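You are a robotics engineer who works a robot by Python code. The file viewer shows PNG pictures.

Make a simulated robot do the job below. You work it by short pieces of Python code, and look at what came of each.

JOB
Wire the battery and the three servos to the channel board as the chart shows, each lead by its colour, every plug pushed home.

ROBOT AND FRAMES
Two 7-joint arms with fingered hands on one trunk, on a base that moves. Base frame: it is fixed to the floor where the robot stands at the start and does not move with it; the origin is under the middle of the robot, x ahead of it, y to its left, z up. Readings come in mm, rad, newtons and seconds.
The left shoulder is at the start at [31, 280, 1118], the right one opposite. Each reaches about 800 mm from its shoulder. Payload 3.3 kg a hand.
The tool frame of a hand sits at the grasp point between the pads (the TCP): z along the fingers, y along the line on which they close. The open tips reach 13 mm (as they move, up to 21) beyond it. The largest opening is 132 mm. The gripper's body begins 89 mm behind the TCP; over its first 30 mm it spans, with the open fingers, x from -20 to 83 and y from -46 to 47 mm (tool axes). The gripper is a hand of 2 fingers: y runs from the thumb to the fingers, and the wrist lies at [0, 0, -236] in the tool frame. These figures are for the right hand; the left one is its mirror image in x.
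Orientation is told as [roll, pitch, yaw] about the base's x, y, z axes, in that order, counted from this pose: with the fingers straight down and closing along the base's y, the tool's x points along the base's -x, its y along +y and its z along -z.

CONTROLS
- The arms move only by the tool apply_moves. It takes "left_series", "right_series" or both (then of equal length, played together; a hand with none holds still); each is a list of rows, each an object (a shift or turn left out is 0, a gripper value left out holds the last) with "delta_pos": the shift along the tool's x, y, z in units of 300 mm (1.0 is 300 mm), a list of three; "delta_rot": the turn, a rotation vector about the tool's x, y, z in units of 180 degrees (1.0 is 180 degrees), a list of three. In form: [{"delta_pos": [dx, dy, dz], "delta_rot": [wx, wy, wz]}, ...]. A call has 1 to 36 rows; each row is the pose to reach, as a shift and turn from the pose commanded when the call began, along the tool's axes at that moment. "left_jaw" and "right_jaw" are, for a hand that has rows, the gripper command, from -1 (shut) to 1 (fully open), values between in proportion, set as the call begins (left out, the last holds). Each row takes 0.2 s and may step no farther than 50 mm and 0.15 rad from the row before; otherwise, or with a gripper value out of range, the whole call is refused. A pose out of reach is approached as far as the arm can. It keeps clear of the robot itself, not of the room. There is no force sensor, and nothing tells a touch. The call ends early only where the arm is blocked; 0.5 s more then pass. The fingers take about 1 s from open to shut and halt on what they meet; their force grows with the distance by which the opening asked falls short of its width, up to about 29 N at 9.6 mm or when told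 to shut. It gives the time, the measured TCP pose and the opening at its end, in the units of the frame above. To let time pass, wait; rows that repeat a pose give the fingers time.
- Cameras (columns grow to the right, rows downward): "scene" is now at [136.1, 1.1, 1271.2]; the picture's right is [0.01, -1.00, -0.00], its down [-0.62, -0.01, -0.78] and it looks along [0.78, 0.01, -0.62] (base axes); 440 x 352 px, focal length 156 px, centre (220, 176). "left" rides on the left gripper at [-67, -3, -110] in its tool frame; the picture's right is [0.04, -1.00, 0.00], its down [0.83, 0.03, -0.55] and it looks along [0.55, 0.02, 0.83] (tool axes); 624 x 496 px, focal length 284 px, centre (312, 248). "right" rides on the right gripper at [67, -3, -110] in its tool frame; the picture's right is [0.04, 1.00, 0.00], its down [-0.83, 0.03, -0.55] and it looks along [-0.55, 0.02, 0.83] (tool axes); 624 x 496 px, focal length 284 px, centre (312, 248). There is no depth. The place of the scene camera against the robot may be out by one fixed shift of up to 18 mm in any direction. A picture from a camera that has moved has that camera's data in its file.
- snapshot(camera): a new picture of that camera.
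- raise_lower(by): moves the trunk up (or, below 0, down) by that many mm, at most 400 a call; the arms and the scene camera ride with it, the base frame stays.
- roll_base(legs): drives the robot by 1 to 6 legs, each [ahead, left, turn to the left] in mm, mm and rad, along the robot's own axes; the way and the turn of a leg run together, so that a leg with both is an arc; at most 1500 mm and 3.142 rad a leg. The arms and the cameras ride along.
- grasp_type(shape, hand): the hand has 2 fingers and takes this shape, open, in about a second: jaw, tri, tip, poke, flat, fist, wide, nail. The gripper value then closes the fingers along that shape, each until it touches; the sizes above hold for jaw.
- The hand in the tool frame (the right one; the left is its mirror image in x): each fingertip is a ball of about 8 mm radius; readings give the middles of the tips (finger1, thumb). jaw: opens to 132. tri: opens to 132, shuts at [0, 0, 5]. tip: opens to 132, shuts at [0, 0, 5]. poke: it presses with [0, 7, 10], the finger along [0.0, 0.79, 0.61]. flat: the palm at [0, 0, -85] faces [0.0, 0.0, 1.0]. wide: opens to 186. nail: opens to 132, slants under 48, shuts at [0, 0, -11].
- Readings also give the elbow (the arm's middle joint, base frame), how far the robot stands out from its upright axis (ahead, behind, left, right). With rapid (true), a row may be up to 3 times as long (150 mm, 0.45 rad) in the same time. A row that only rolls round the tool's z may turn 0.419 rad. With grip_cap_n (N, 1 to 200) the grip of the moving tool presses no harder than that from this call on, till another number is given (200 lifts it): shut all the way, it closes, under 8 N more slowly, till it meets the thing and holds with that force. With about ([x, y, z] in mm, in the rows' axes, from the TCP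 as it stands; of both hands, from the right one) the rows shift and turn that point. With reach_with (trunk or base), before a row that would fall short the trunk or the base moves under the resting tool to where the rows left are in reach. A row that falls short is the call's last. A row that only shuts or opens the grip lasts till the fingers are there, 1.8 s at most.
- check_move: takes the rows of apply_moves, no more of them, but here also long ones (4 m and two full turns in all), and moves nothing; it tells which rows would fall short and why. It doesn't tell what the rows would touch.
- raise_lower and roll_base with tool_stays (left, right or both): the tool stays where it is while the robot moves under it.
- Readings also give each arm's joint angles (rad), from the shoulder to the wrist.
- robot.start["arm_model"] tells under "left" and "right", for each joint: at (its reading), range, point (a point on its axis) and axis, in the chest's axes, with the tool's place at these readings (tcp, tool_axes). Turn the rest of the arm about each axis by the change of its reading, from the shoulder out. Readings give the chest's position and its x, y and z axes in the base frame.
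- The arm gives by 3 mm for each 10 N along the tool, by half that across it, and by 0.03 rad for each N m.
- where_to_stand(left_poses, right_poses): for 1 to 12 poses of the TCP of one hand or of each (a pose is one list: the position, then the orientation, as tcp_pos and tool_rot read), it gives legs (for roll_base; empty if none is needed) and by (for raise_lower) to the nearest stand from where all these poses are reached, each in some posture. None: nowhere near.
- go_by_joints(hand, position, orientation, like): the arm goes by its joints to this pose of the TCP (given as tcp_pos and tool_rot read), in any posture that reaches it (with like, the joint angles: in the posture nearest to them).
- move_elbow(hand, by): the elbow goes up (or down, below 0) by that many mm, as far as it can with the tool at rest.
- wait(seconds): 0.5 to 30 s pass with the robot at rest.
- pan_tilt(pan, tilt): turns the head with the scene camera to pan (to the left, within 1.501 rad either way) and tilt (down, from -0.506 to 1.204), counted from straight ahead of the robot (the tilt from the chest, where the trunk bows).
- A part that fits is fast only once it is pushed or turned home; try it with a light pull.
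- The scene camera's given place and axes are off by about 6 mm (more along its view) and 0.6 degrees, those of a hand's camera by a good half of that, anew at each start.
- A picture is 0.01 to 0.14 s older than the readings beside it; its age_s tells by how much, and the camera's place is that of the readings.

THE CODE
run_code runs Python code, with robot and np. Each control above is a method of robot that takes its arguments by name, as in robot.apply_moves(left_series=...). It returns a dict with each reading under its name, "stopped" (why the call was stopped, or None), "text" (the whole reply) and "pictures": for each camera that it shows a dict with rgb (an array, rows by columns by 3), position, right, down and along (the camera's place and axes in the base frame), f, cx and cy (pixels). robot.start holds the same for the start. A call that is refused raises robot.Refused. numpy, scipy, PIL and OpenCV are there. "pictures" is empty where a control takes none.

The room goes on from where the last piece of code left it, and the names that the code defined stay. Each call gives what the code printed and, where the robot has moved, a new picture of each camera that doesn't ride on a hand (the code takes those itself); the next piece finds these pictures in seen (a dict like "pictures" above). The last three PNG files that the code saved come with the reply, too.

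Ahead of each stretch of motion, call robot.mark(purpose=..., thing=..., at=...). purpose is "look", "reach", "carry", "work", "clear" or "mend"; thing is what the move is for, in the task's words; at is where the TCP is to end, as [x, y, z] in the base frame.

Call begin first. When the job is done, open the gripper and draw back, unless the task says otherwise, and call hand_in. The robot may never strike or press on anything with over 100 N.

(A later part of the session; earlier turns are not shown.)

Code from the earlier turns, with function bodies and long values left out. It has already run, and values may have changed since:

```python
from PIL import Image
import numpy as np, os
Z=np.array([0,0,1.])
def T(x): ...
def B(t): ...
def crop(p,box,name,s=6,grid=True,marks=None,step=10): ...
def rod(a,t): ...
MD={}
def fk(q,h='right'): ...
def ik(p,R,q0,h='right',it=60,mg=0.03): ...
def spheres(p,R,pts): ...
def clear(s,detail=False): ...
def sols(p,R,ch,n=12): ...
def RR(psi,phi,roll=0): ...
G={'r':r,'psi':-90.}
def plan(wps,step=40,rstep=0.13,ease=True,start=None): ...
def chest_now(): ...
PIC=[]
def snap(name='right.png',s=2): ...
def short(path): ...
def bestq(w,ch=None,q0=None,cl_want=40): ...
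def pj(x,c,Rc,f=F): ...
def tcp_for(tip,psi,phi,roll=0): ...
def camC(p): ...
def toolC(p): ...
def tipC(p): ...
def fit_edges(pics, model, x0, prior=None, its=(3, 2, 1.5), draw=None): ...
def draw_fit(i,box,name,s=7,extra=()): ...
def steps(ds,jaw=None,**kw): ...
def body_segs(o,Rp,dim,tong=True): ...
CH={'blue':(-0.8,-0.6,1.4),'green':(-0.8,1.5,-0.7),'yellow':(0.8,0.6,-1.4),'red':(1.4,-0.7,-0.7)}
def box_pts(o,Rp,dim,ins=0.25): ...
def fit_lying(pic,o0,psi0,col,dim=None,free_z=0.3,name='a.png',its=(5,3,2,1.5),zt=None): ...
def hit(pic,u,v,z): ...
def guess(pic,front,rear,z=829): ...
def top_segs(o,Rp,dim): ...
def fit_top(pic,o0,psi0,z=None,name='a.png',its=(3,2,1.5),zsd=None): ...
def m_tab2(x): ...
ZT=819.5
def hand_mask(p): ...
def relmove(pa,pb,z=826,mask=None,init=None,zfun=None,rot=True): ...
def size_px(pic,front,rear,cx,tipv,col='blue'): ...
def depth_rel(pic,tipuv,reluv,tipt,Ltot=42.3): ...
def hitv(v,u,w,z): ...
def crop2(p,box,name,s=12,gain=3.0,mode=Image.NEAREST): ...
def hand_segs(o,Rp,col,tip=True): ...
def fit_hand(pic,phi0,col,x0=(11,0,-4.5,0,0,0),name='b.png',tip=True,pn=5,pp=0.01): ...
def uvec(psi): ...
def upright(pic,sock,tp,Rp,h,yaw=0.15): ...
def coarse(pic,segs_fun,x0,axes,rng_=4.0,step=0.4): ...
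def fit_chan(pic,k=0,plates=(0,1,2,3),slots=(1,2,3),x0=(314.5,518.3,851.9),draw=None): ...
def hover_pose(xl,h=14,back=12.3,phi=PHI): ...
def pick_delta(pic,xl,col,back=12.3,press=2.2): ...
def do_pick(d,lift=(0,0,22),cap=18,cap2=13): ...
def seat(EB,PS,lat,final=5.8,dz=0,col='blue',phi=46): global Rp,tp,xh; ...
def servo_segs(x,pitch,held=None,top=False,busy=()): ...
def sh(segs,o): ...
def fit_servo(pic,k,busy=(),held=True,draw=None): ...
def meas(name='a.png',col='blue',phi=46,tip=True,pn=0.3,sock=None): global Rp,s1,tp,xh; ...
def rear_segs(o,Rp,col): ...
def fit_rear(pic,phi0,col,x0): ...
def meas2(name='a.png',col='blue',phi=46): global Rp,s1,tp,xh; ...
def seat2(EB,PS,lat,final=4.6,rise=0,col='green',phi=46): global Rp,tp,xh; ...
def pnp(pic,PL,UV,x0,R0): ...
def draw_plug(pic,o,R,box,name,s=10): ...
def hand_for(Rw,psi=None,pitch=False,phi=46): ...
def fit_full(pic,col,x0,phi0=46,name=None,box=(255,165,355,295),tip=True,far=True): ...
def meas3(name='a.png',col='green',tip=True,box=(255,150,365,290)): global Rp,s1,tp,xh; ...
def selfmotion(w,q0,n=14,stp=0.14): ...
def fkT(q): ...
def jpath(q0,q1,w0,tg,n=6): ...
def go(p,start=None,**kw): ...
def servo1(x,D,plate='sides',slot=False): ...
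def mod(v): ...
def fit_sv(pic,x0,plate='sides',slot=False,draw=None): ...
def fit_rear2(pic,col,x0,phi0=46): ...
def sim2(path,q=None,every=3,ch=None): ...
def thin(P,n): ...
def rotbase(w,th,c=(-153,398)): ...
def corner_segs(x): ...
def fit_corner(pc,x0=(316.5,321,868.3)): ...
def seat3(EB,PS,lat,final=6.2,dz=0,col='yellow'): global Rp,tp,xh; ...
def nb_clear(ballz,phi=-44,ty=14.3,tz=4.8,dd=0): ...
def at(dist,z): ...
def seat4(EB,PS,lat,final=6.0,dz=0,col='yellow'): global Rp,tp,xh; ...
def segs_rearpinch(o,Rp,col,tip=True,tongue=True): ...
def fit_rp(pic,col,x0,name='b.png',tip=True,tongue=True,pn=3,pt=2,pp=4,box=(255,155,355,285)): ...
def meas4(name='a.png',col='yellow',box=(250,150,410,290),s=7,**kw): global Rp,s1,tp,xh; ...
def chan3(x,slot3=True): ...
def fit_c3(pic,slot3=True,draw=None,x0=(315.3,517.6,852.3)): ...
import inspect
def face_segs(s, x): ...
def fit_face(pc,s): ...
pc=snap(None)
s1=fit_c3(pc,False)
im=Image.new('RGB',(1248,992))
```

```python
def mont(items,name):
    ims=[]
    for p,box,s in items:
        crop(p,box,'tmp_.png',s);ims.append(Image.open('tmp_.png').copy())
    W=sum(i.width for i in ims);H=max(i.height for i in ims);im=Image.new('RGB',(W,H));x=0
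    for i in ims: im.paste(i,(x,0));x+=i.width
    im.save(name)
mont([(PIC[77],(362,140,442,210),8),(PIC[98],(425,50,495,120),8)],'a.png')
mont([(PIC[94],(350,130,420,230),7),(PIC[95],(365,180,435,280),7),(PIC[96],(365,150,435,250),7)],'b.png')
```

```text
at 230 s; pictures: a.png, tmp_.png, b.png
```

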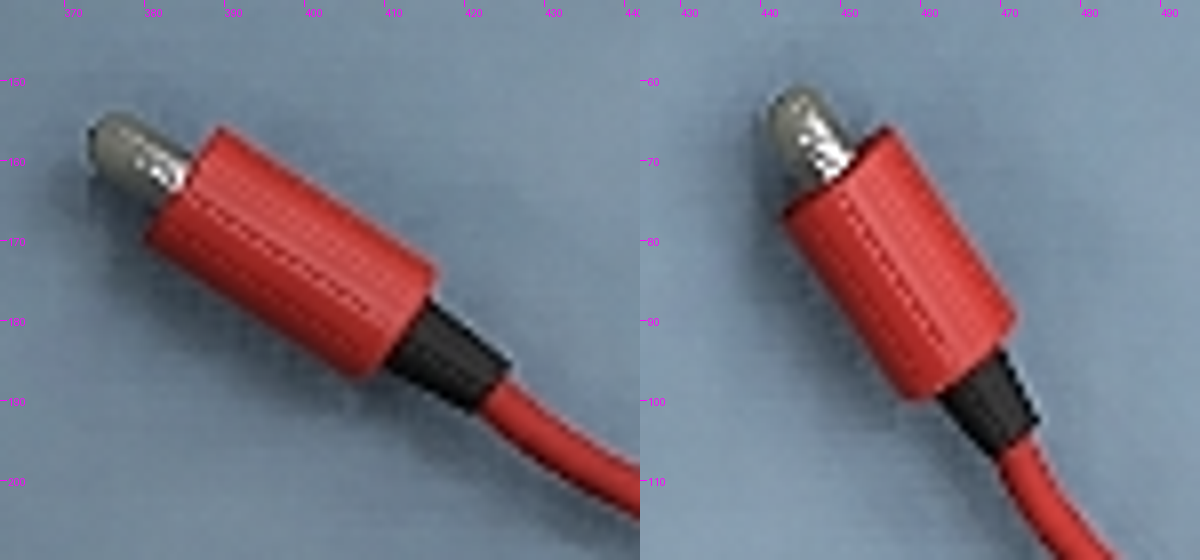

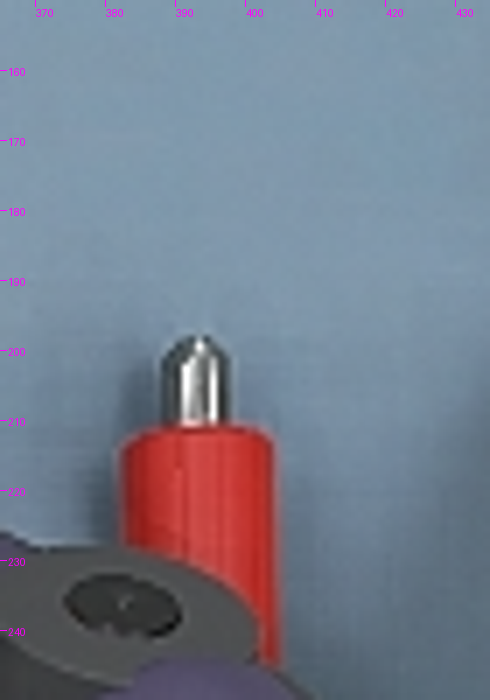

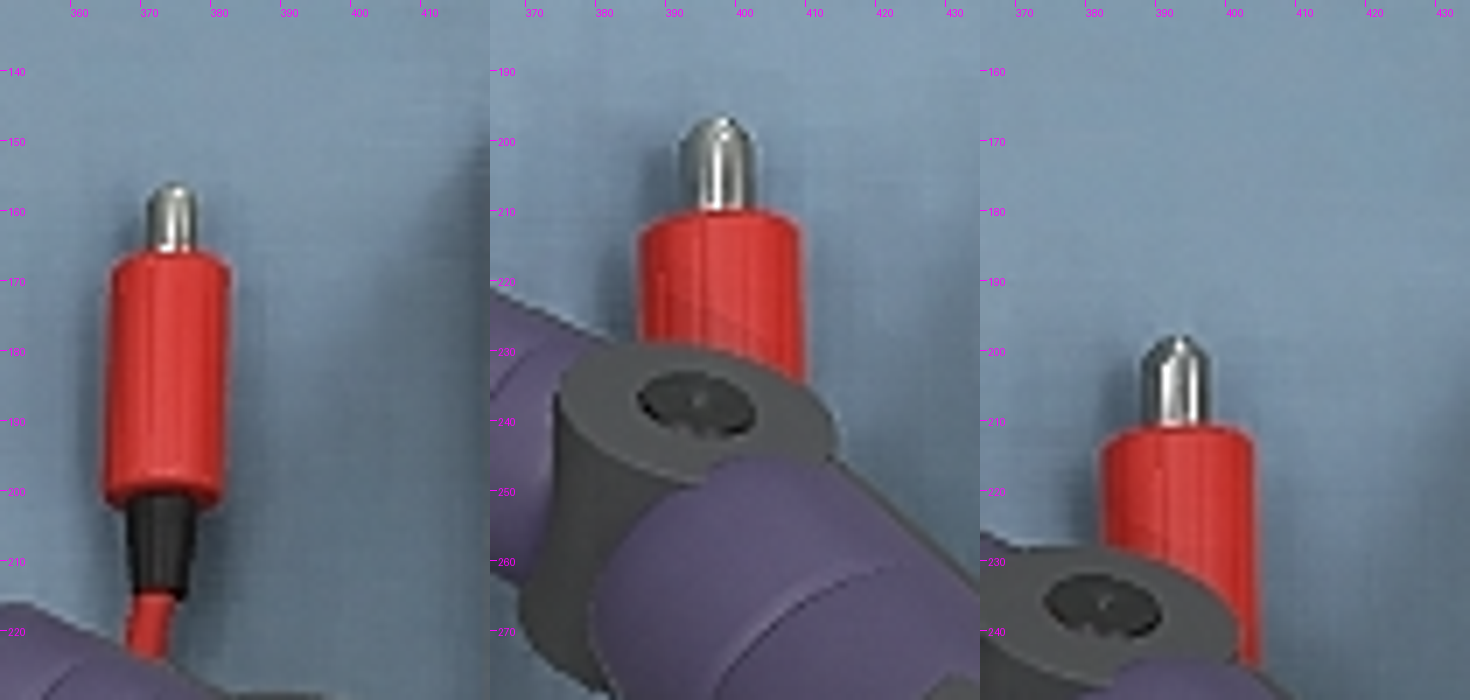

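```python
RD=np.array([5.8,23.4,2.7,9.0])
def red_segs(o,a,c,dim=None,parts='bfrpts',side=((-1.5,-22),),pinfrom=2.5):
    rb,Lb,rp,Lp=RD if dim is None else dim;o=np.asarray(o,float);a=a/np.linalg.norm(a)
    v=c-o;m=v-(v@a)*a;dist=np.linalg.norm(m);m/=dist;n=np.cross(a,m);S=[]
    def sil(r,sg): sb=r/dist;return r*(sg*n*np.sqrt(1-sb*sb)+m*sb)
    for sg in (1,-1):
        if 'b' in parts:
            for s0,s1_ in side: S.append((o+a*s0+sil(rb,sg),o+a*s1_+sil(rb,sg),dict(trim=0.05,chan=CH['red'],n=max(3,int(abs(s0-s1_))))))
        if 'p' in parts: S.append((o+a*pinfrom+sil(rp,sg),o+a*(Lp-rp)+sil(rp,sg),dict(trim=0.05,n=5,rad=1.5)))
    def arc(s,r,degs,**k):
        P_=[o+a*s+r*(m*np.cos(t)+n*np.sin(t)) for t in np.radians(degs)];return [(P_[i],P_[i+1],dict(trim=0.2,n=2,**k)) for i in range(len(P_)-1)]
    if 'f' in parts: S+=arc(0,rb,np.linspace(-54,54,7),chan=CH['red'])
    if 'r' in parts: S+=arc(-Lb,rb,np.linspace(-24,24,3),chan=CH['red'])
    if 't' in parts:
        cc=o+a*(Lp-rp);u=(c-cc)/np.linalg.norm(c-cc);e1=a-(a@u)*u;e1/=np.linalg.norm(e1);e2=np.cross(u,e1)
        P_=[cc+rp*(e1*np.cos(t)+e2*np.sin(t)) for t in np.radians(np.linspace(-75,75,6))];S+=[(P_[i],P_[i+1],dict(trim=0.25,n=2,rad=1.5)) for i in range(5)]
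    if 's' in parts:
        S.append((o-a*(Lb+10.1)+m*2.5+n*1.4,o-a*(Lb+10.1)+m*2.5-n*1.4,dict(chan=CH['red'],trim=0.05,n=4)))
    return S
def axis_of(psi,el=0): return uvec(psi)*np.cos(np.radians(el))+Z*np.sin(np.radians(el))
print('ZT',ZT)
for i,(uf,ur) in {77:((385,163),(411.5,180.5)),98:((449.5,71),(466,95)),94:((374,167),(373,201))}.items():
    pc=PIC[i];cam=camC(pc);A_=hit(pc,*uf,ZT+6);B_=hit(pc,*ur,ZT+6);ps=np.degrees(np.arctan2(*(A_-B_)[[1,0]]))
    x,sd,e=fit_edges([(pc,cam)],lambda x:[red_segs(np.r_[x[:2],ZT+6],axis_of(x[2]),cam[0],x[3:7])],np.r_[A_[:2],ps,RD],its=(3,2,1.5,1.5))
    print(i,x.round(2),sd.round(2),round(e,2),'cam',cam[0].round())
    c=pj(np.r_[x[:2],ZT+6]-8*uvec(x[2]),*cam).astype(int);draw_fit(0,(c[0]-35,c[1]-35,c[0]+35,c[1]+35),f'f{i}.png',9)
```

```text
ZT 819.5
77 [436.91  90.19   0.34   5.9   23.67   1.58   9.77] [0.08 0.07 0.31 0.04 0.14 0.13 0.14] 0.37 cam [ 436.  194. 1023.]
98 [438.04  90.93  -2.21   5.87  23.97   1.04   9.33] [0.1  0.08 0.34 0.04 0.17 0.14 0.17] 0.34 cam [ 475.  215. 1092.]
94 [  74.49   88.43 -178.95    5.82   24.33    1.98    9.49] [0.09 0.06 0.27 0.04 0.17 0.1  0.17] 0.3 cam [ 164.   46. 1016.]
at 230 s; pictures: f77.png, f98.png, f94.png
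```

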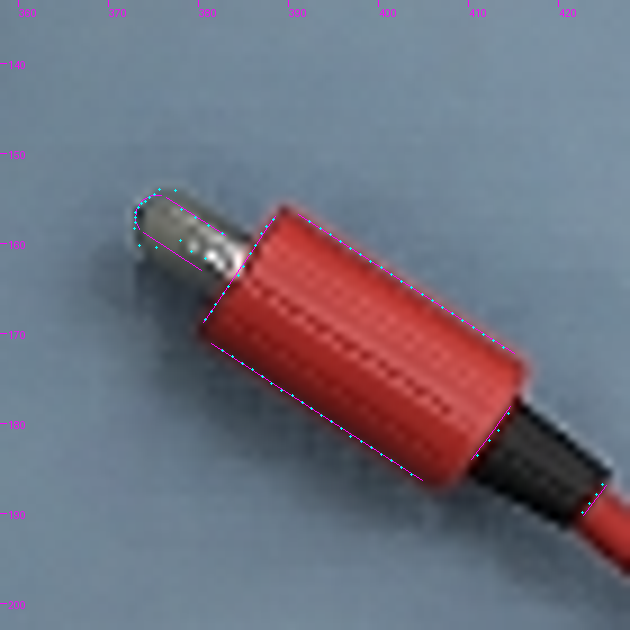

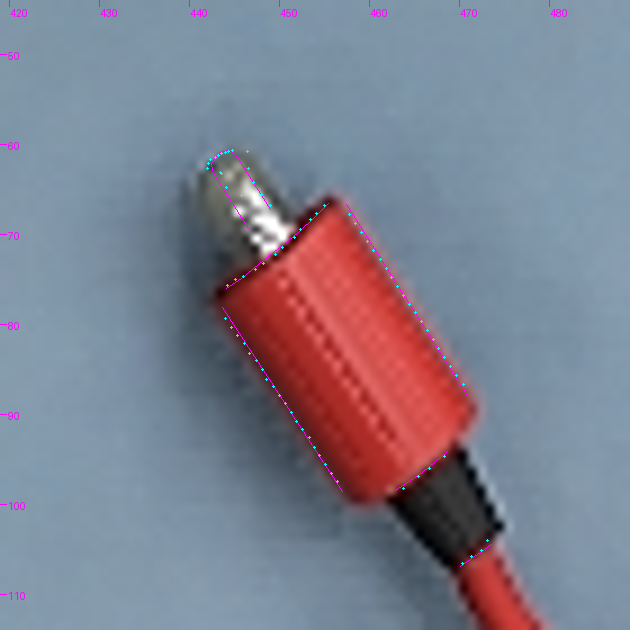

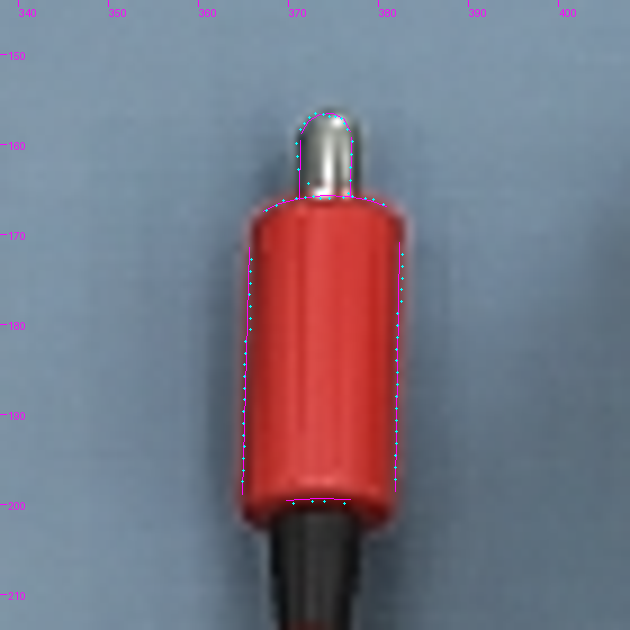

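```python
RD=np.array([5.9,24.0,2.6,9.4])
cp,C=chest_now();print(cp,np.degrees(np.arctan2(C[1,0],C[0,0])),G['r']['right_joint angles'])
print(MD['right']['rng'])
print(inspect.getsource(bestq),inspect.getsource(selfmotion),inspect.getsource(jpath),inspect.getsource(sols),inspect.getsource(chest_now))
def ch_rot(th,dz=0,dd=0,dw=0):
    cp,C=chest_now();R=rod([0,0,1],th);c=np.array([-153,398,0]);return c+R@(cp-c)+[dd,dw,dz],R@C
m=MD['right']
def best(w,ch,q0):
    cp,C=ch;pc=C.T@(np.array(w[:3])-cp);R=RR(*w[3:]);Rc=C.T@R;q,e=ik(pc,Rc,np.array(q0),mg=0);out=[]
    if e>2e-3: return 'no %.3f'%e
    for sg in (1,-1):
        qq=q.copy();prev=None
        for i in range(20):
            x,Rx,pts,axs=fk(qq);mg=np.minimum(qq-m['rng'][:,0],m['rng'][:,1]-qq).min();cl=clear(spheres(w[:3],R,pts@C.T+cp),True)['chart'];out.append((round(mg,2),cl,qq.round(2)))
            J=np.vstack([np.cross(axs,x-pts).T/300,axs.T]);nv=np.linalg.svd(J)[2][-1];nv=nv*(sg if prev is None else np.sign(nv@prev));prev=nv
            qq,e=ik(pc,Rc,qq+0.12*nv,mg=0)
            if e>2e-3: break
    return max(out,key=lambda o:o[0])
print(PIC[108]['r']['right_joint angles'],T(PIC[108]['r']['chest position']),PIC[108]['r'].keys())
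for th in (0,-0.27):
    for ps in (0,10):
        for ph in (46,40):
            print(th,ps,ph,best(tcp_for([425.5,90.7,828],ps,ph),ch_rot(th),PIC[108]['r']['right_joint angles']))
```

```text
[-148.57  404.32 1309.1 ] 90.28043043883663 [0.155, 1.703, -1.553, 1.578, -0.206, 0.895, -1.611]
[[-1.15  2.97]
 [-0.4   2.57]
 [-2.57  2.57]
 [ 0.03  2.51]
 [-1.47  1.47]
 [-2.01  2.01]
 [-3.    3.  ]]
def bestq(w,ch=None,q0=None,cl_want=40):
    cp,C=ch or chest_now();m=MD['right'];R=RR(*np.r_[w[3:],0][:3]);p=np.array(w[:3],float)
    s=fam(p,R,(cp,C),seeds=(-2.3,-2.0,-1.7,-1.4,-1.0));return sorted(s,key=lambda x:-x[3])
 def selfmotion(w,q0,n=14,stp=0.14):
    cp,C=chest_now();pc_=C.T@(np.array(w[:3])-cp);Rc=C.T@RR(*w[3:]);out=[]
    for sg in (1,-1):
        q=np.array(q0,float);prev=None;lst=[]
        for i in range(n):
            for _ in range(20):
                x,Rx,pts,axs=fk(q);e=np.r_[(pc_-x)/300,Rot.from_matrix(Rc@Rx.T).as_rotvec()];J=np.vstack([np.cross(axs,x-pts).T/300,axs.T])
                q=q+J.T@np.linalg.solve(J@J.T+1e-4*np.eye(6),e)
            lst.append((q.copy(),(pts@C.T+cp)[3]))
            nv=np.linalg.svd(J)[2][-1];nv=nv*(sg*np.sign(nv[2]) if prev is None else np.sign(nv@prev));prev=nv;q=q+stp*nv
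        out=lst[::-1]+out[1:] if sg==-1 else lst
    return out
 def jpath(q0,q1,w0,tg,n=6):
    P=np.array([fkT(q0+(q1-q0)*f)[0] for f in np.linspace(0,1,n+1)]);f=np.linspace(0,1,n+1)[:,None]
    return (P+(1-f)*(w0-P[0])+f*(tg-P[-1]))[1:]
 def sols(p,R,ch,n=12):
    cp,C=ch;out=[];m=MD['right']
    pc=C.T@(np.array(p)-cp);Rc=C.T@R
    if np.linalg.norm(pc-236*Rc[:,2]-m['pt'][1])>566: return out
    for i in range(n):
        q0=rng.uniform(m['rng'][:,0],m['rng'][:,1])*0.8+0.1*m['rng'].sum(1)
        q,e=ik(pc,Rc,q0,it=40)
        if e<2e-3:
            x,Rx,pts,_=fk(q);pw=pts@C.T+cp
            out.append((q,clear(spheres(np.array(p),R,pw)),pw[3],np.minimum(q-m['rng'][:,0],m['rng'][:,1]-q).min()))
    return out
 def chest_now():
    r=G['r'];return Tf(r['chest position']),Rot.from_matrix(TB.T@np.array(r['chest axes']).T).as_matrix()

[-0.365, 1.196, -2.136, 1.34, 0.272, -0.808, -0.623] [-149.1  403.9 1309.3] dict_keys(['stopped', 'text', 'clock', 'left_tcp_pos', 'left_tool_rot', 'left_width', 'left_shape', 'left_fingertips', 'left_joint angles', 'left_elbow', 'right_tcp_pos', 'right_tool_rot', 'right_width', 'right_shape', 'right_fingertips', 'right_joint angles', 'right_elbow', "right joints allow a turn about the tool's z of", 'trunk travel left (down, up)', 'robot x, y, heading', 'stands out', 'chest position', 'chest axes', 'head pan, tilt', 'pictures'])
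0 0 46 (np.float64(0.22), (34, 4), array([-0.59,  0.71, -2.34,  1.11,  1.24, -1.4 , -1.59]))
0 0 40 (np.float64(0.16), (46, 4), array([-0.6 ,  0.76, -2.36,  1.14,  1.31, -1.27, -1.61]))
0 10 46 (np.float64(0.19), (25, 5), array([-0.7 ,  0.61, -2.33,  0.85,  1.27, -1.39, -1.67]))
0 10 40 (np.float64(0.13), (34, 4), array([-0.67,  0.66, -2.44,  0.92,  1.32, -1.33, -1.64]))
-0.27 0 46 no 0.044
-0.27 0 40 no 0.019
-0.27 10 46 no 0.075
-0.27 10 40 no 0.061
at 230 s; pictures: none, as the robot has not moved
```

```python
st=toolC(PIC[-1]);print(st.round(1))
for i in (105,106,107,108,109,110): print(i,toolC(PIC[i]).round(),PIC[i]['r']['right_joint angles'],T(PIC[i]['r']['right_elbow']),PIC[i]['r']['robot x, y, heading'])
hv=tcp_for([425.5,90.7,846],-1,46)
for wps in ([[st[0]+45,st[1]+2,st[2]+22,0,-42],[440,400,960,-20,-15],[460,250,950,-35,25],[445,130,890,-15,43],hv],
            [[st[0]+45,st[1]+2,st[2]+22,0,-42],[440,400,960,-5,-15],[460,250,950,-10,25],[445,130,890,-5,43],hv]):
    p=plan(wps,start=st);print(len(p),short(p));sim2(p,every=2)
```

```text
[318.5 452.1 888.1   0.5 -44.3  -0.6]
105 [318. 323. 884.   0. -44.  -3.] [0.028, 1.639, -2.025, 1.518, 0.414, 0.876, -1.536] [ 419.3  411.  1303.6] [241.9, 221.2, 1.77]
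106 [361. 327. 917.   0. -42.  -1.] [0.033, 1.717, -2.059, 1.44, 0.518, 0.993, -1.473] [ 422.5  410.3 1326. ] [241.9, 221.2, 1.77]
107 [483. 148. 902. -48.  40.   0.] [0.103, 1.656, -2.279, 1.894, 0.087, -0.698, -0.682] [ 421.7  404.8 1307.6] [241.9, 221.2, 1.77]
108 [537.  77. 847. -32.  46.   0.] [-0.365, 1.196, -2.136, 1.34, 0.272, -0.808, -0.623] [ 390.3  361.5 1194. ] [241.9, 221.2, 1.77]
109 [532.  82. 856. -31.  46.   0.] [-0.356, 1.225, -2.145, 1.41, 0.305, -0.852, -0.67] [ 396.4  367.8 1200.7] [241.9, 221.2, 1.77]
110 [384. 354. 877.  25. -42.   0.] [-0.815, 1.667, -0.77, 1.333, -0.4, 0.969, -2.192] [ 420.9  444.1 1296.9] [241.9, 221.2, 1.77]
18 every row is in reach
0 [354. 454. 905.   0. -43.  -0.] [ 0.14  1.74 -1.51  1.49 -0.25  0.98 -1.63] err 0.0 mg 0.83 wall (35, 11)
2 [408. 440. 940.  -7. -32.   0.] [ 0.21  1.92 -1.66  1.57 -0.07  0.91 -1.49] err 0.0 mg 0.64 wall (17, 11)
4 [433. 414. 957. -16. -21.   0.] [ 0.24  2.08 -1.79  1.74  0.03  0.69 -1.37] err 0.0 mg 0.48 wall (36, 11)
6 [446. 381. 960. -24.  -8.   0.] [ 0.17  2.17 -1.86  1.92  0.12  0.37 -1.28] err 0.0 mg 0.4 wall (50, 16)
8 [454. 335. 957. -30.   5.   0.] [ 0.02  2.16 -1.92  2.07  0.25  0.02 -1.22] err 0.001 mg 0.4 wall (69, 16)
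10 [459. 277. 953. -34.  19.   0.] [-0.15  2.05 -1.98  2.17  0.39 -0.36 -1.17] err 0.0 mg 0.34 wall (92, 16)
12 [457. 205. 936. -31.  33.   0.] [-0.38  1.71 -2.06  2.14  0.77 -0.8  -1.35] err 0.0 mg 0.38 board (95, 17)
14 [449. 145. 901. -19.  41.   0.] [-0.71  1.24 -1.93  1.83  1.36 -1.07 -1.83] err 0.0 mg 0.1 chart (45, 11)
16 [429.  99. 860.  -5.  46.   0.] [-0.98  0.83 -1.59  1.3   1.47 -0.99 -2.14] err 0.0 mg 0.0 chart (17, 10)
17 [422.  91. 850.  -1.  46.   0.] [-0.93  0.74 -1.71  1.13  1.47 -1.03 -2.09] err 0.0 mg 0.0 chart (16, 9)
worst margin 0.0 clear (16, 'chart', 17)
16 right hand would fall short: row 13, 14 (row 13: joint 1, 5  ... (row 13: joint 1, 5 at its end (1 is at the shoulder); short by 30.0 mm and 0.07 rad; another posture of the arm reaches the last pose; with reach_wit
0 [354. 454. 905.   0. -43.  -0.] [ 0.14  1.74 -1.51  1.49 -0.25  0.98 -1.63] err 0.0 mg 0.83 wall (35, 11)
2 [412. 435. 943.  -2. -31.   0.] [ 0.16  1.94 -1.6   1.59 -0.15  0.88 -1.59] err 0.0 mg 0.62 wall (18, 11)
4 [439. 402. 960.  -5. -16.   0.] [ 0.17  2.12 -1.72  1.8  -0.04  0.59 -1.57] err 0.0 mg 0.44 wall (36, 16)
6 [450. 359. 959.  -7.  -1.   0.] [ 0.11  2.18 -1.88  2.01  0.15  0.2  -1.59] err 0.001 mg 0.38 wall (52, 16)
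8 [458. 303. 955.  -9.  14.   0.] [-0.03  2.07 -2.12  2.14  0.54 -0.22 -1.69] err 0.001 mg 0.38 wall (77, 16)
10 [460. 232. 946. -10.  28.   0.] [-0.22  1.63 -2.44  2.1   1.3  -0.66 -1.93] err 0.001 mg 0.12 chart (105, 11)
12 [452. 161. 911.  -7.  39.   0.] [-1.15  1.2  -1.44  1.79  1.47 -0.86 -2.19] err 0.019 mg 0.0 chart (50, 11)
13 [445. 129. 889.  -5.  43.   0.] [-1.15  1.   -1.37  1.56  1.47 -0.87 -2.25] err 0.01 mg 0.0 chart (29, 10)
14 [431. 102. 864.  -2.  45.   0.] [-1.06  0.82 -1.46  1.29  1.47 -0.9  -2.22] err 0.001 mg 0.0 chart (17, 10)
15 [422.  91. 850.  -1.  46.   0.] [-0.99  0.74 -1.59  1.14  1.45 -0.96 -2.13] err 0.001 mg 0.02 chart (13, 9)
worst margin 0.0 clear (13, 'chart', 15)
at 230 s; pictures: scene
```

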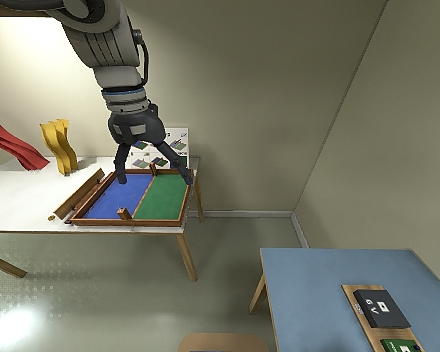

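```python
import itertools,time
def allsol(w,ch,n=10):
    cp,C=ch;pc=C.T@(np.array(w[:3])-cp);R=RR(*w[3:]);Rc=C.T@R;out=[]
    seeds=[[-0.59,0.71,-2.34,1.11,1.24,-1.4,-1.59],[0,1.2,-2,1.8,0.8,-1,-1.5],[-0.5,1.2,-1.5,2,1,-1,-2],[0.3,1.3,-1.5,2.1,0.5,-1.2,-2.4],[0,0.8,-1,2,1,-1.2,-2.6]]
    for s in seeds:
        q,e=ik(pc,Rc,np.array(s,float),mg=0)
        if e>2e-3: continue
        for sg in (1,-1):
            qq=q.copy();prev=None
            for i in range(16):
                x,Rx,pts,axs=fk(qq);mg=np.minimum(qq-m['rng'][:,0],m['rng'][:,1]-qq).min();cl=clear(spheres(w[:3],R,pts@C.T+cp),True)['chart'];out.append((round(float(mg),2),cl,qq.round(2)))
                J=np.vstack([np.cross(axs,x-pts).T/300,axs.T]);nv=np.linalg.svd(J)[2][-1];nv=nv*(sg if prev is None else np.sign(nv@prev));prev=nv
                qq,e=ik(pc,Rc,qq+0.15*nv,mg=0)
                if e>2e-3: break
        break
    return max(out,key=lambda o:o[0]) if out else None
w=tcp_for([425.5,90.7,828],-1,46)
print(T(np.zeros(3)),G['r']['trunk travel left (down, up)'],G['r']['stands out'])
for th in (0.15,0,-0.27,-0.6):
    for dw in (100,0,-120,-240,-360):
        print(th,dw,allsol(w,ch_rot(th,dw=dw)))
```

```text
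[-429.5  227.6    0. ] [-589.0, 172.0] [471.0, 293.0, 372.0, 686.0]
0.15 100 None
0.15 0 (0.41, (27, 4), array([-0.74,  0.57, -2.15,  0.98,  0.9 , -1.36, -1.23]))
0.15 -120 (0.0, (25, 4), array([-0.32,  0.71, -2.57,  1.44,  1.47, -1.58, -1.7 ]))
0.15 -240 (0.0, (40, 11), array([-1.13,  0.76, -0.74,  1.82,  1.47, -0.97, -3.  ]))
0.15 -360 (0.49, (39, 11), array([-0.08,  1.27, -1.8 ,  2.02,  0.93, -1.52, -2.12]))
0 100 (0.33, (0, 7), array([-0.8 ,  0.49, -2.23,  0.63,  0.48, -1.27, -0.79]))
0 0 (0.23, (36, 4), array([-0.58,  0.72, -2.33,  1.13,  1.24, -1.4 , -1.59]))
0 -120 (0.02, (23, 9), array([-1.1 ,  0.83, -1.  ,  1.63,  1.44, -0.86, -2.74]))
0 -240 (0.44, (39, 11), array([ 0.29,  1.21, -2.1 ,  2.  , -0.62, -1.57, -0.66]))
0 -360 (0.46, (39, 11), array([-0.03,  1.29, -1.58,  2.04,  0.7 , -1.55, -2.22]))
-0.27 100 (0.25, (24, 9), array([-0.58,  0.87, -2.31,  0.98,  1.2 , -1.21, -1.66]))
-0.27 0 (0.12, (11, 9), array([-1.01,  1.01, -1.17,  1.48,  1.35, -0.77, -2.59]))
-0.27 -120 None
-0.27 -240 (0.48, (39, 11), array([ 0.54,  1.25, -1.94,  2.04, -0.76, -1.53, -1.04]))
-0.27 -360 (0.43, (39, 11), array([ 0.15,  1.16, -1.36,  1.97,  0.5 , -1.58, -2.54]))
-0.6 100 (0.33, (-2, 9), array([-0.8 ,  1.28, -1.27,  1.42,  1.13, -0.63, -2.51]))
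-0.6 0 (0.26, (27, 9), array([-0.21,  1.36, -1.75,  1.73,  1.2 , -0.87, -2.74]))
-0.6 -120 (0.11, (39, 11), array([ 0.63,  1.21, -2.43,  1.91,  1.27, -1.21, -2.89]))
-0.6 -240 (0.57, (39, 11), array([ 0.73,  1.12, -1.76,  1.94, -0.63, -1.44, -1.65]))
-0.6 -360 (0.47, (39, 11), array([ 0.42,  0.85, -1.18,  1.75, -0.19, -1.54, -2.47]))
at 230 s; pictures: none, as the robot has not moved
```

```python
for ps in (-1,-10):
  w=tcp_for([425.5,90.7,828],ps,46)
  for th in (0,0.15,0.3):
    for dw in (0,-60):
      for dz in (0,60,120):
        print(ps,th,dw,dz,allsol(w,ch_rot(th,dz=dz,dw=dw)))
```

```text
-1 0 0 0 (0.23, (36, 4), array([-0.58,  0.72, -2.33,  1.13,  1.24, -1.4 , -1.59]))
-1 0 0 60 (0.53, (22, 9), array([-0.62,  0.66, -2.04,  0.92,  0.8 , -1.21, -1.37]))
-1 0 0 120 (0.44, (-9, 9), array([-0.56,  0.43, -2.08,  0.47,  0.22, -1.02, -0.86]))
-1 0 -60 0 (0.05, (13, 9), array([-1.06,  0.79, -1.22,  1.39,  1.42, -0.85, -2.46]))
-1 0 -60 60 (0.46, (34, 9), array([-0.46,  0.78, -2.11,  1.19,  0.95, -1.3 , -1.59]))
-1 0 -60 120 (0.65, (16, 9), array([-0.5 ,  0.64, -1.87,  0.86,  0.58, -1.11, -1.41]))
-1 0.15 0 0 (0.41, (27, 4), array([-0.74,  0.57, -2.15,  0.98,  0.9 , -1.36, -1.23]))
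-1 0.15 0 60 (0.47, (5, 8), array([-0.68,  0.45, -2.06,  0.71,  0.38, -1.2 , -0.85]))
-1 0.15 0 120 None
-1 0.15 -60 0 (0.24, (30, 4), array([-0.55,  0.68, -2.33,  1.25,  1.18, -1.47, -1.48]))
-1 0.15 -60 60 (0.55, (27, 9), array([-0.6 ,  0.64, -2.01,  1.04,  0.7 , -1.28, -1.26]))
-1 0.15 -60 120 (0.6, (-1, 9), array([-0.55,  0.44, -1.95,  0.64,  0.23, -1.09, -0.9 ]))
-1 0.3 0 0 (0.4, (-13, 5), array([-0.74,  0.36, -2.16,  0.83,  0.12, -1.35, -0.41]))
-1 0.3 0 60 None
-1 0.3 0 120 None
-1 0.3 -60 0 (0.43, (22, 4), array([-0.72,  0.55, -2.11,  1.1 ,  0.84, -1.4 , -1.14]))
-1 0.3 -60 60 (0.52, (3, 8), array([-0.63,  0.44, -2.03,  0.87,  0.2 , -1.26, -0.65]))
-1 0.3 -60 120 None
-10 0 0 0 (0.33, (36, 10), array([-0.56,  0.84, -2.19,  1.32,  1.13, -1.32, -1.53]))
-10 0 0 60 (0.59, (30, 10), array([-0.56,  0.76, -1.97,  1.12,  0.66, -1.21, -1.25]))
-10 0 0 120 (0.62, (8, 9), array([-0.53,  0.57, -1.89,  0.72,  0.3 , -1.02, -1.01]))
-10 0 -60 0 (0.15, (37, 11), array([-0.3 ,  0.9 , -2.41,  1.54,  1.28, -1.43, -1.67]))
-10 0 -60 60 (0.64, (32, 10), array([-0.47,  0.89, -1.93,  1.35,  0.78, -1.26, -1.5 ]))
-10 0 -60 120 (0.7, (23, 10), array([-0.45,  0.73, -1.8 ,  1.04,  0.39, -1.12, -1.25]))
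-10 0.15 0 0 (0.46, (37, 11), array([-0.67,  0.69, -2.11,  1.18,  0.79, -1.33, -1.1 ]))
-10 0.15 0 60 (0.54, (19, 9), array([-0.61,  0.57, -2.01,  0.94,  0.29, -1.19, -0.75]))
-10 0.15 0 120 None
-10 0.15 -60 0 (0.41, (37, 11), array([-0.55,  0.8 , -2.16,  1.42,  1.05, -1.38, -1.4 ]))
-10 0.15 -60 60 (0.6, (34, 9), array([-0.52,  0.74, -1.97,  1.23,  0.44, -1.27, -1.  ]))
-10 0.15 -60 120 (0.66, (10, 9), array([-0.49,  0.55, -1.89,  0.85,  0.11, -1.08, -0.78]))
-10 0.3 0 0 (0.45, (6, 4), array([-0.69,  0.48, -2.11,  1.02,  0.18, -1.31, -0.41]))
-10 0.3 0 60 (0.47, (-26, 8), array([-0.69,  0.27, -2.09,  0.56, -0.09, -1.03, -0.23]))
-10 0.3 0 120 None
-10 0.3 -60 0 (0.49, (32, 4), array([-0.64,  0.67, -2.07,  1.3 ,  0.61, -1.37, -0.9 ]))
-10 0.3 -60 60 (0.58, (15, 8), array([-0.57,  0.55, -1.98,  1.04,  0.1 , -1.22, -0.53]))
-10 0.3 -60 120 (0.4, (-18, 9), array([-0.62,  0.27, -1.85,  0.43,  0.03, -0.88, -0.58]))
at 230 s; pictures: none, as the robot has not moved
```

```python
def fit_red_lying(pc,x0,name=None,z=None,parts='bfrs',side=((-1.5,-22),),its=(3,2,1.5,1.5)):
    cam=camC(pc);z=ZT+5.9 if z is None else z
    x0=np.array(x0,float);x1=np.r_[x0[:2]+coarse(pc,lambda x:red_segs(x,axis_of(x0[2]),cam[0],parts=parts,side=side),np.r_[x0[:2],z],([1,0,0],[0,1,0]),rng_=6,step=0.6)[:2],x0[2]]
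    x,sd,e=fit_edges([(pc,cam)],lambda x:[red_segs(np.r_[x[:2],z],axis_of(x[2]),cam[0],parts=parts,side=side)],x1,its=its)
    print('red',x.round(2),sd.round(2),round(e,2))
    if name: c=pj(np.r_[x[:2],z]-10*uvec(x[2]),*cam).astype(int);draw_fit(0,(c[0]-50,c[1]-50,c[0]+50,c[1]+50),name,7)
    return x
mont([(PIC[107],(0,0,624,496),1),(PIC[110],(0,0,624,496),1)],'a.png')
print(pj([437,90,825],*camC(PIC[107])))
ch=ch_rot(0,dz=45)
s0=st+[50,2,20+45,0,2,0]
hv=tcp_for([425.5,90.7,846],-6,46)
p=plan([[440,380,975,-22,-12],[460,250,955,-35,25],[447,135,895,-20,43],hv],start=s0);q=sim2(p,every=2,ch=ch)
pk=tcp_for([425.5,90.7,828],-6,46);q=sim2([pk],q=q,ch=ch)
p2=plan([pk+[5,0,60,0,0,0],[480,95,1000,-15,42],[530,110,1100,-30,35],[530,250,1090,-35,30],[510,480,1030,-25,15],[420,620,960,-8,-15],[325,646,915,0,-44]],start=pk);q=sim2(p2,q=q,every=2,ch=ch);print(len(p2))
```

```text
[406.68 242.  ]
0 [386. 444. 960.  -4. -37.  -0.] [ 0.15  1.81 -1.62  1.51 -0.08  0.95 -1.51] err 0.0 mg 0.75 wall (22, 11)
2 [416. 419. 970. -13. -26.  -0.] [ 0.21  1.94 -1.81  1.64  0.11  0.74 -1.37] err 0.0 mg 0.62 wall (32, 11)
4 [438. 386. 975. -21. -14.  -0.] [ 0.15  2.03 -1.89  1.79  0.22  0.48 -1.28] err 0.0 mg 0.54 wall (46, 16)
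6 [449. 349. 973. -27.  -2.   0.] [ 0.02  2.05 -1.93  1.94  0.31  0.15 -1.22] err 0.0 mg 0.52 wall (60, 16)
8 [456. 306. 967. -32.  11.   0.] [-0.13  1.99 -1.92  2.05  0.37 -0.21 -1.16] err 0.001 mg 0.46 wall (79, 16)
10 [460. 249. 955. -35.  25.   0.] [-0.26  1.83 -1.91  2.09  0.41 -0.59 -1.11] err 0.0 mg 0.42 wall (103, 16)
12 [455. 181. 925. -28.  37.   0.] [-0.45  1.48 -1.91  1.95  0.68 -0.98 -1.28] err 0.0 mg 0.56 chart (73, 11)
14 [442. 120. 883. -16.  44.   0.] [-0.57  1.05 -1.98  1.54  1.01 -1.19 -1.53] err 0.0 mg 0.46 chart (36, 11)
16 [422.  91. 850.  -6.  46.   0.] [-0.61  0.77 -2.07  1.15  1.   -1.27 -1.5 ] err 0.0 mg 0.46 board (19, 18)
worst margin 0.42 clear (19, 'board', 16)
0 [422.  91. 832.  -6.  46.   0.] [-0.61  0.74 -2.01  1.09  0.87 -1.23 -1.43] err 0.0 mg 0.54 board (17, 15)
worst margin 0.54 clear (17, 'board', 0)
0 [424.  91. 871.  -6.  46.   0.] [-0.6   0.79 -2.18  1.22  1.15 -1.31 -1.57] err 0.0 mg 0.31 chart (20, 11)
2 [448.  92. 945.  -9.  45.   0.] [-0.48  0.89 -2.57  1.41  1.47 -1.37 -1.56] err 0.041 mg 0.0 chart (34, 11)
4 [ 486.   96. 1013.  -16.   41.    0.] [-1.1   1.25 -1.78  1.68  1.47 -0.88 -1.74] err 0.0 mg 0.0 chart (112, 11)
6 [ 521.  103. 1083.  -26.   37.    0.] [-0.97  1.49 -2.17  1.76  1.42 -0.68 -1.3 ] err 0.001 mg 0.05 wall (67, 16)
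8 [ 530.  164. 1097.  -33.   33.    0.] [-0.64  1.86 -2.27  1.94  1.07 -0.38 -1.14] err 0.001 mg 0.3 wall (48, 16)
10 [ 530.  242. 1091.  -35.   30.    0.] [-0.51  2.17 -1.98  2.1   0.6  -0.27 -1.07] err 0.001 mg 0.39 wall (43, 16)
12 [ 528.  319. 1078.  -34.   27.    0.] [-0.46  2.33 -1.69  2.14  0.29 -0.19 -0.95] err 0.0 mg 0.24 wall (38, 16)
14 [ 522.  395. 1058.  -30.   22.    0.] [-0.29  2.35 -1.41  2.12 -0.06 -0.11 -0.9 ] err 0.0 mg 0.21 wall (35, 16)
16 [ 512.  469. 1034.  -26.   16.    0.] [-0.11  2.24 -1.17  2.03 -0.38 -0.01 -0.93] err 0.001 mg 0.32 wall (31, 16)
18 [ 489.  539. 1007.  -20.    7.    0.] [-0.01  2.07 -0.98  1.88 -0.58  0.13 -1.06] err 0.001 mg 0.5 wall (33, 16)
20 [449. 596. 978. -12.  -6.   0.] [-0.08  1.88 -0.74  1.69 -0.69  0.31 -1.23] err 0.001 mg 0.69 wall (45, 16)
22 [407. 626. 952.  -6. -19.   0.] [-0.56  1.7  -0.14  1.47 -0.83  0.51 -1.45] err 0.001 mg 0.59 wall (64, 16)
24 [361. 642. 930.  -2. -33.   0.] [-1.15  1.87  0.04  1.37 -0.27  0.86 -1.23] err 0.033 mg 0.0 wall (62, 11)
25 [337. 646. 920.  -1. -40.   0.] [-1.15  1.84  0.06  1.38 -0.27  0.99 -1.25] err 0.143 mg 0.0 wall (65, 11)
26 [325. 646. 915.  -0. -44.   0.] [-1.15  1.83  0.07  1.4  -0.27  1.02 -1.26] err 0.181 mg 0.0 board (58, 17)
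worst margin 0.0 clear (9, 'chart', 1)
27
at 230 s; pictures: tmp_.png, a.png
```

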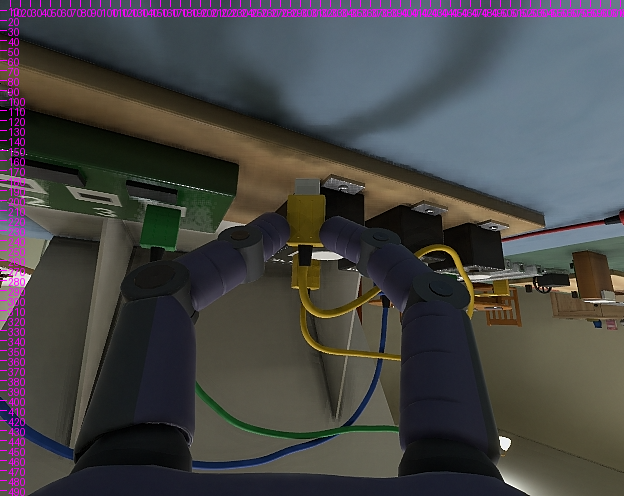

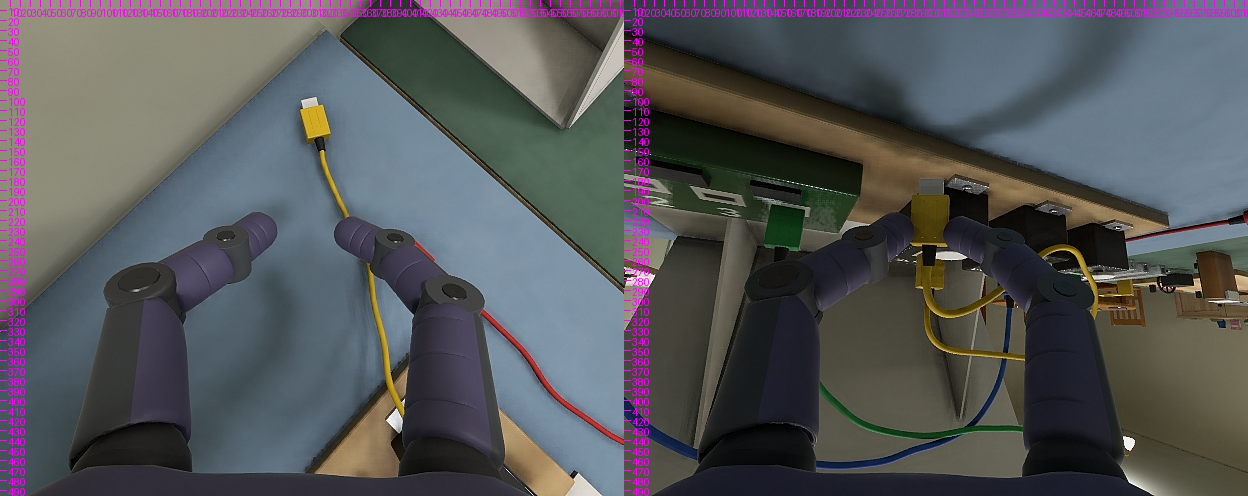

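```python
st=toolC(PIC[-1])
p=np.array([st,st+[10,0,3,0,0,0],st+[30,1,10,0,1.5,0],st+[50,2,20,0,5,0.6]])
robot.mark(purpose='clear',thing='yellow plug in socket 3',at=list(B(p[-1][:3])))
r=go(p,jaw=13)
pc=snap('right.png');s1=fit_c3(pc,False)
for nm,k in (('blue',2),('green',-1),('yellow',0)):
    s=s1+rod([0,0,1],0.0065)@np.array([0,33.55*k,0]);x,sd,e=fit_face(pc,s);print(nm,x.round(2),sd.round(2),round(e,2))
c=pj(s1,*camC(pc)).astype(int);crop(pc,(c[0]-130,c[1]-30,c[0]+90,c[1]+60),'a.png',6)
```

```text
t 232.0 stop None pose [370.1 454.3 909.1   0.4 -39.2   0.2] w 13.9 q [ 0.14  1.78 -1.52  1.51 -0.24  0.95 -1.64] elb [ 419.   422.  1341.8] chest [-148.4  404.6 1309.2]
PIC 124
chan [316.01 516.69 853.09   6.46] [0.24 0.05 0.13 1.52] 0.28
blue [-0.   -0.21  0.53 -0.86] [0.05 0.12 0.07 0.48] 0.54
green [ 0.01  1.09  0.68 -0.66] [0.05 0.13 0.07 0.54] 0.53
yellow [ 0.  -0.1  0.3  0. ] [0.05 0.13 0.09 0.53] 0.62
at 232 s; pictures: scene, right.png, a.png
```

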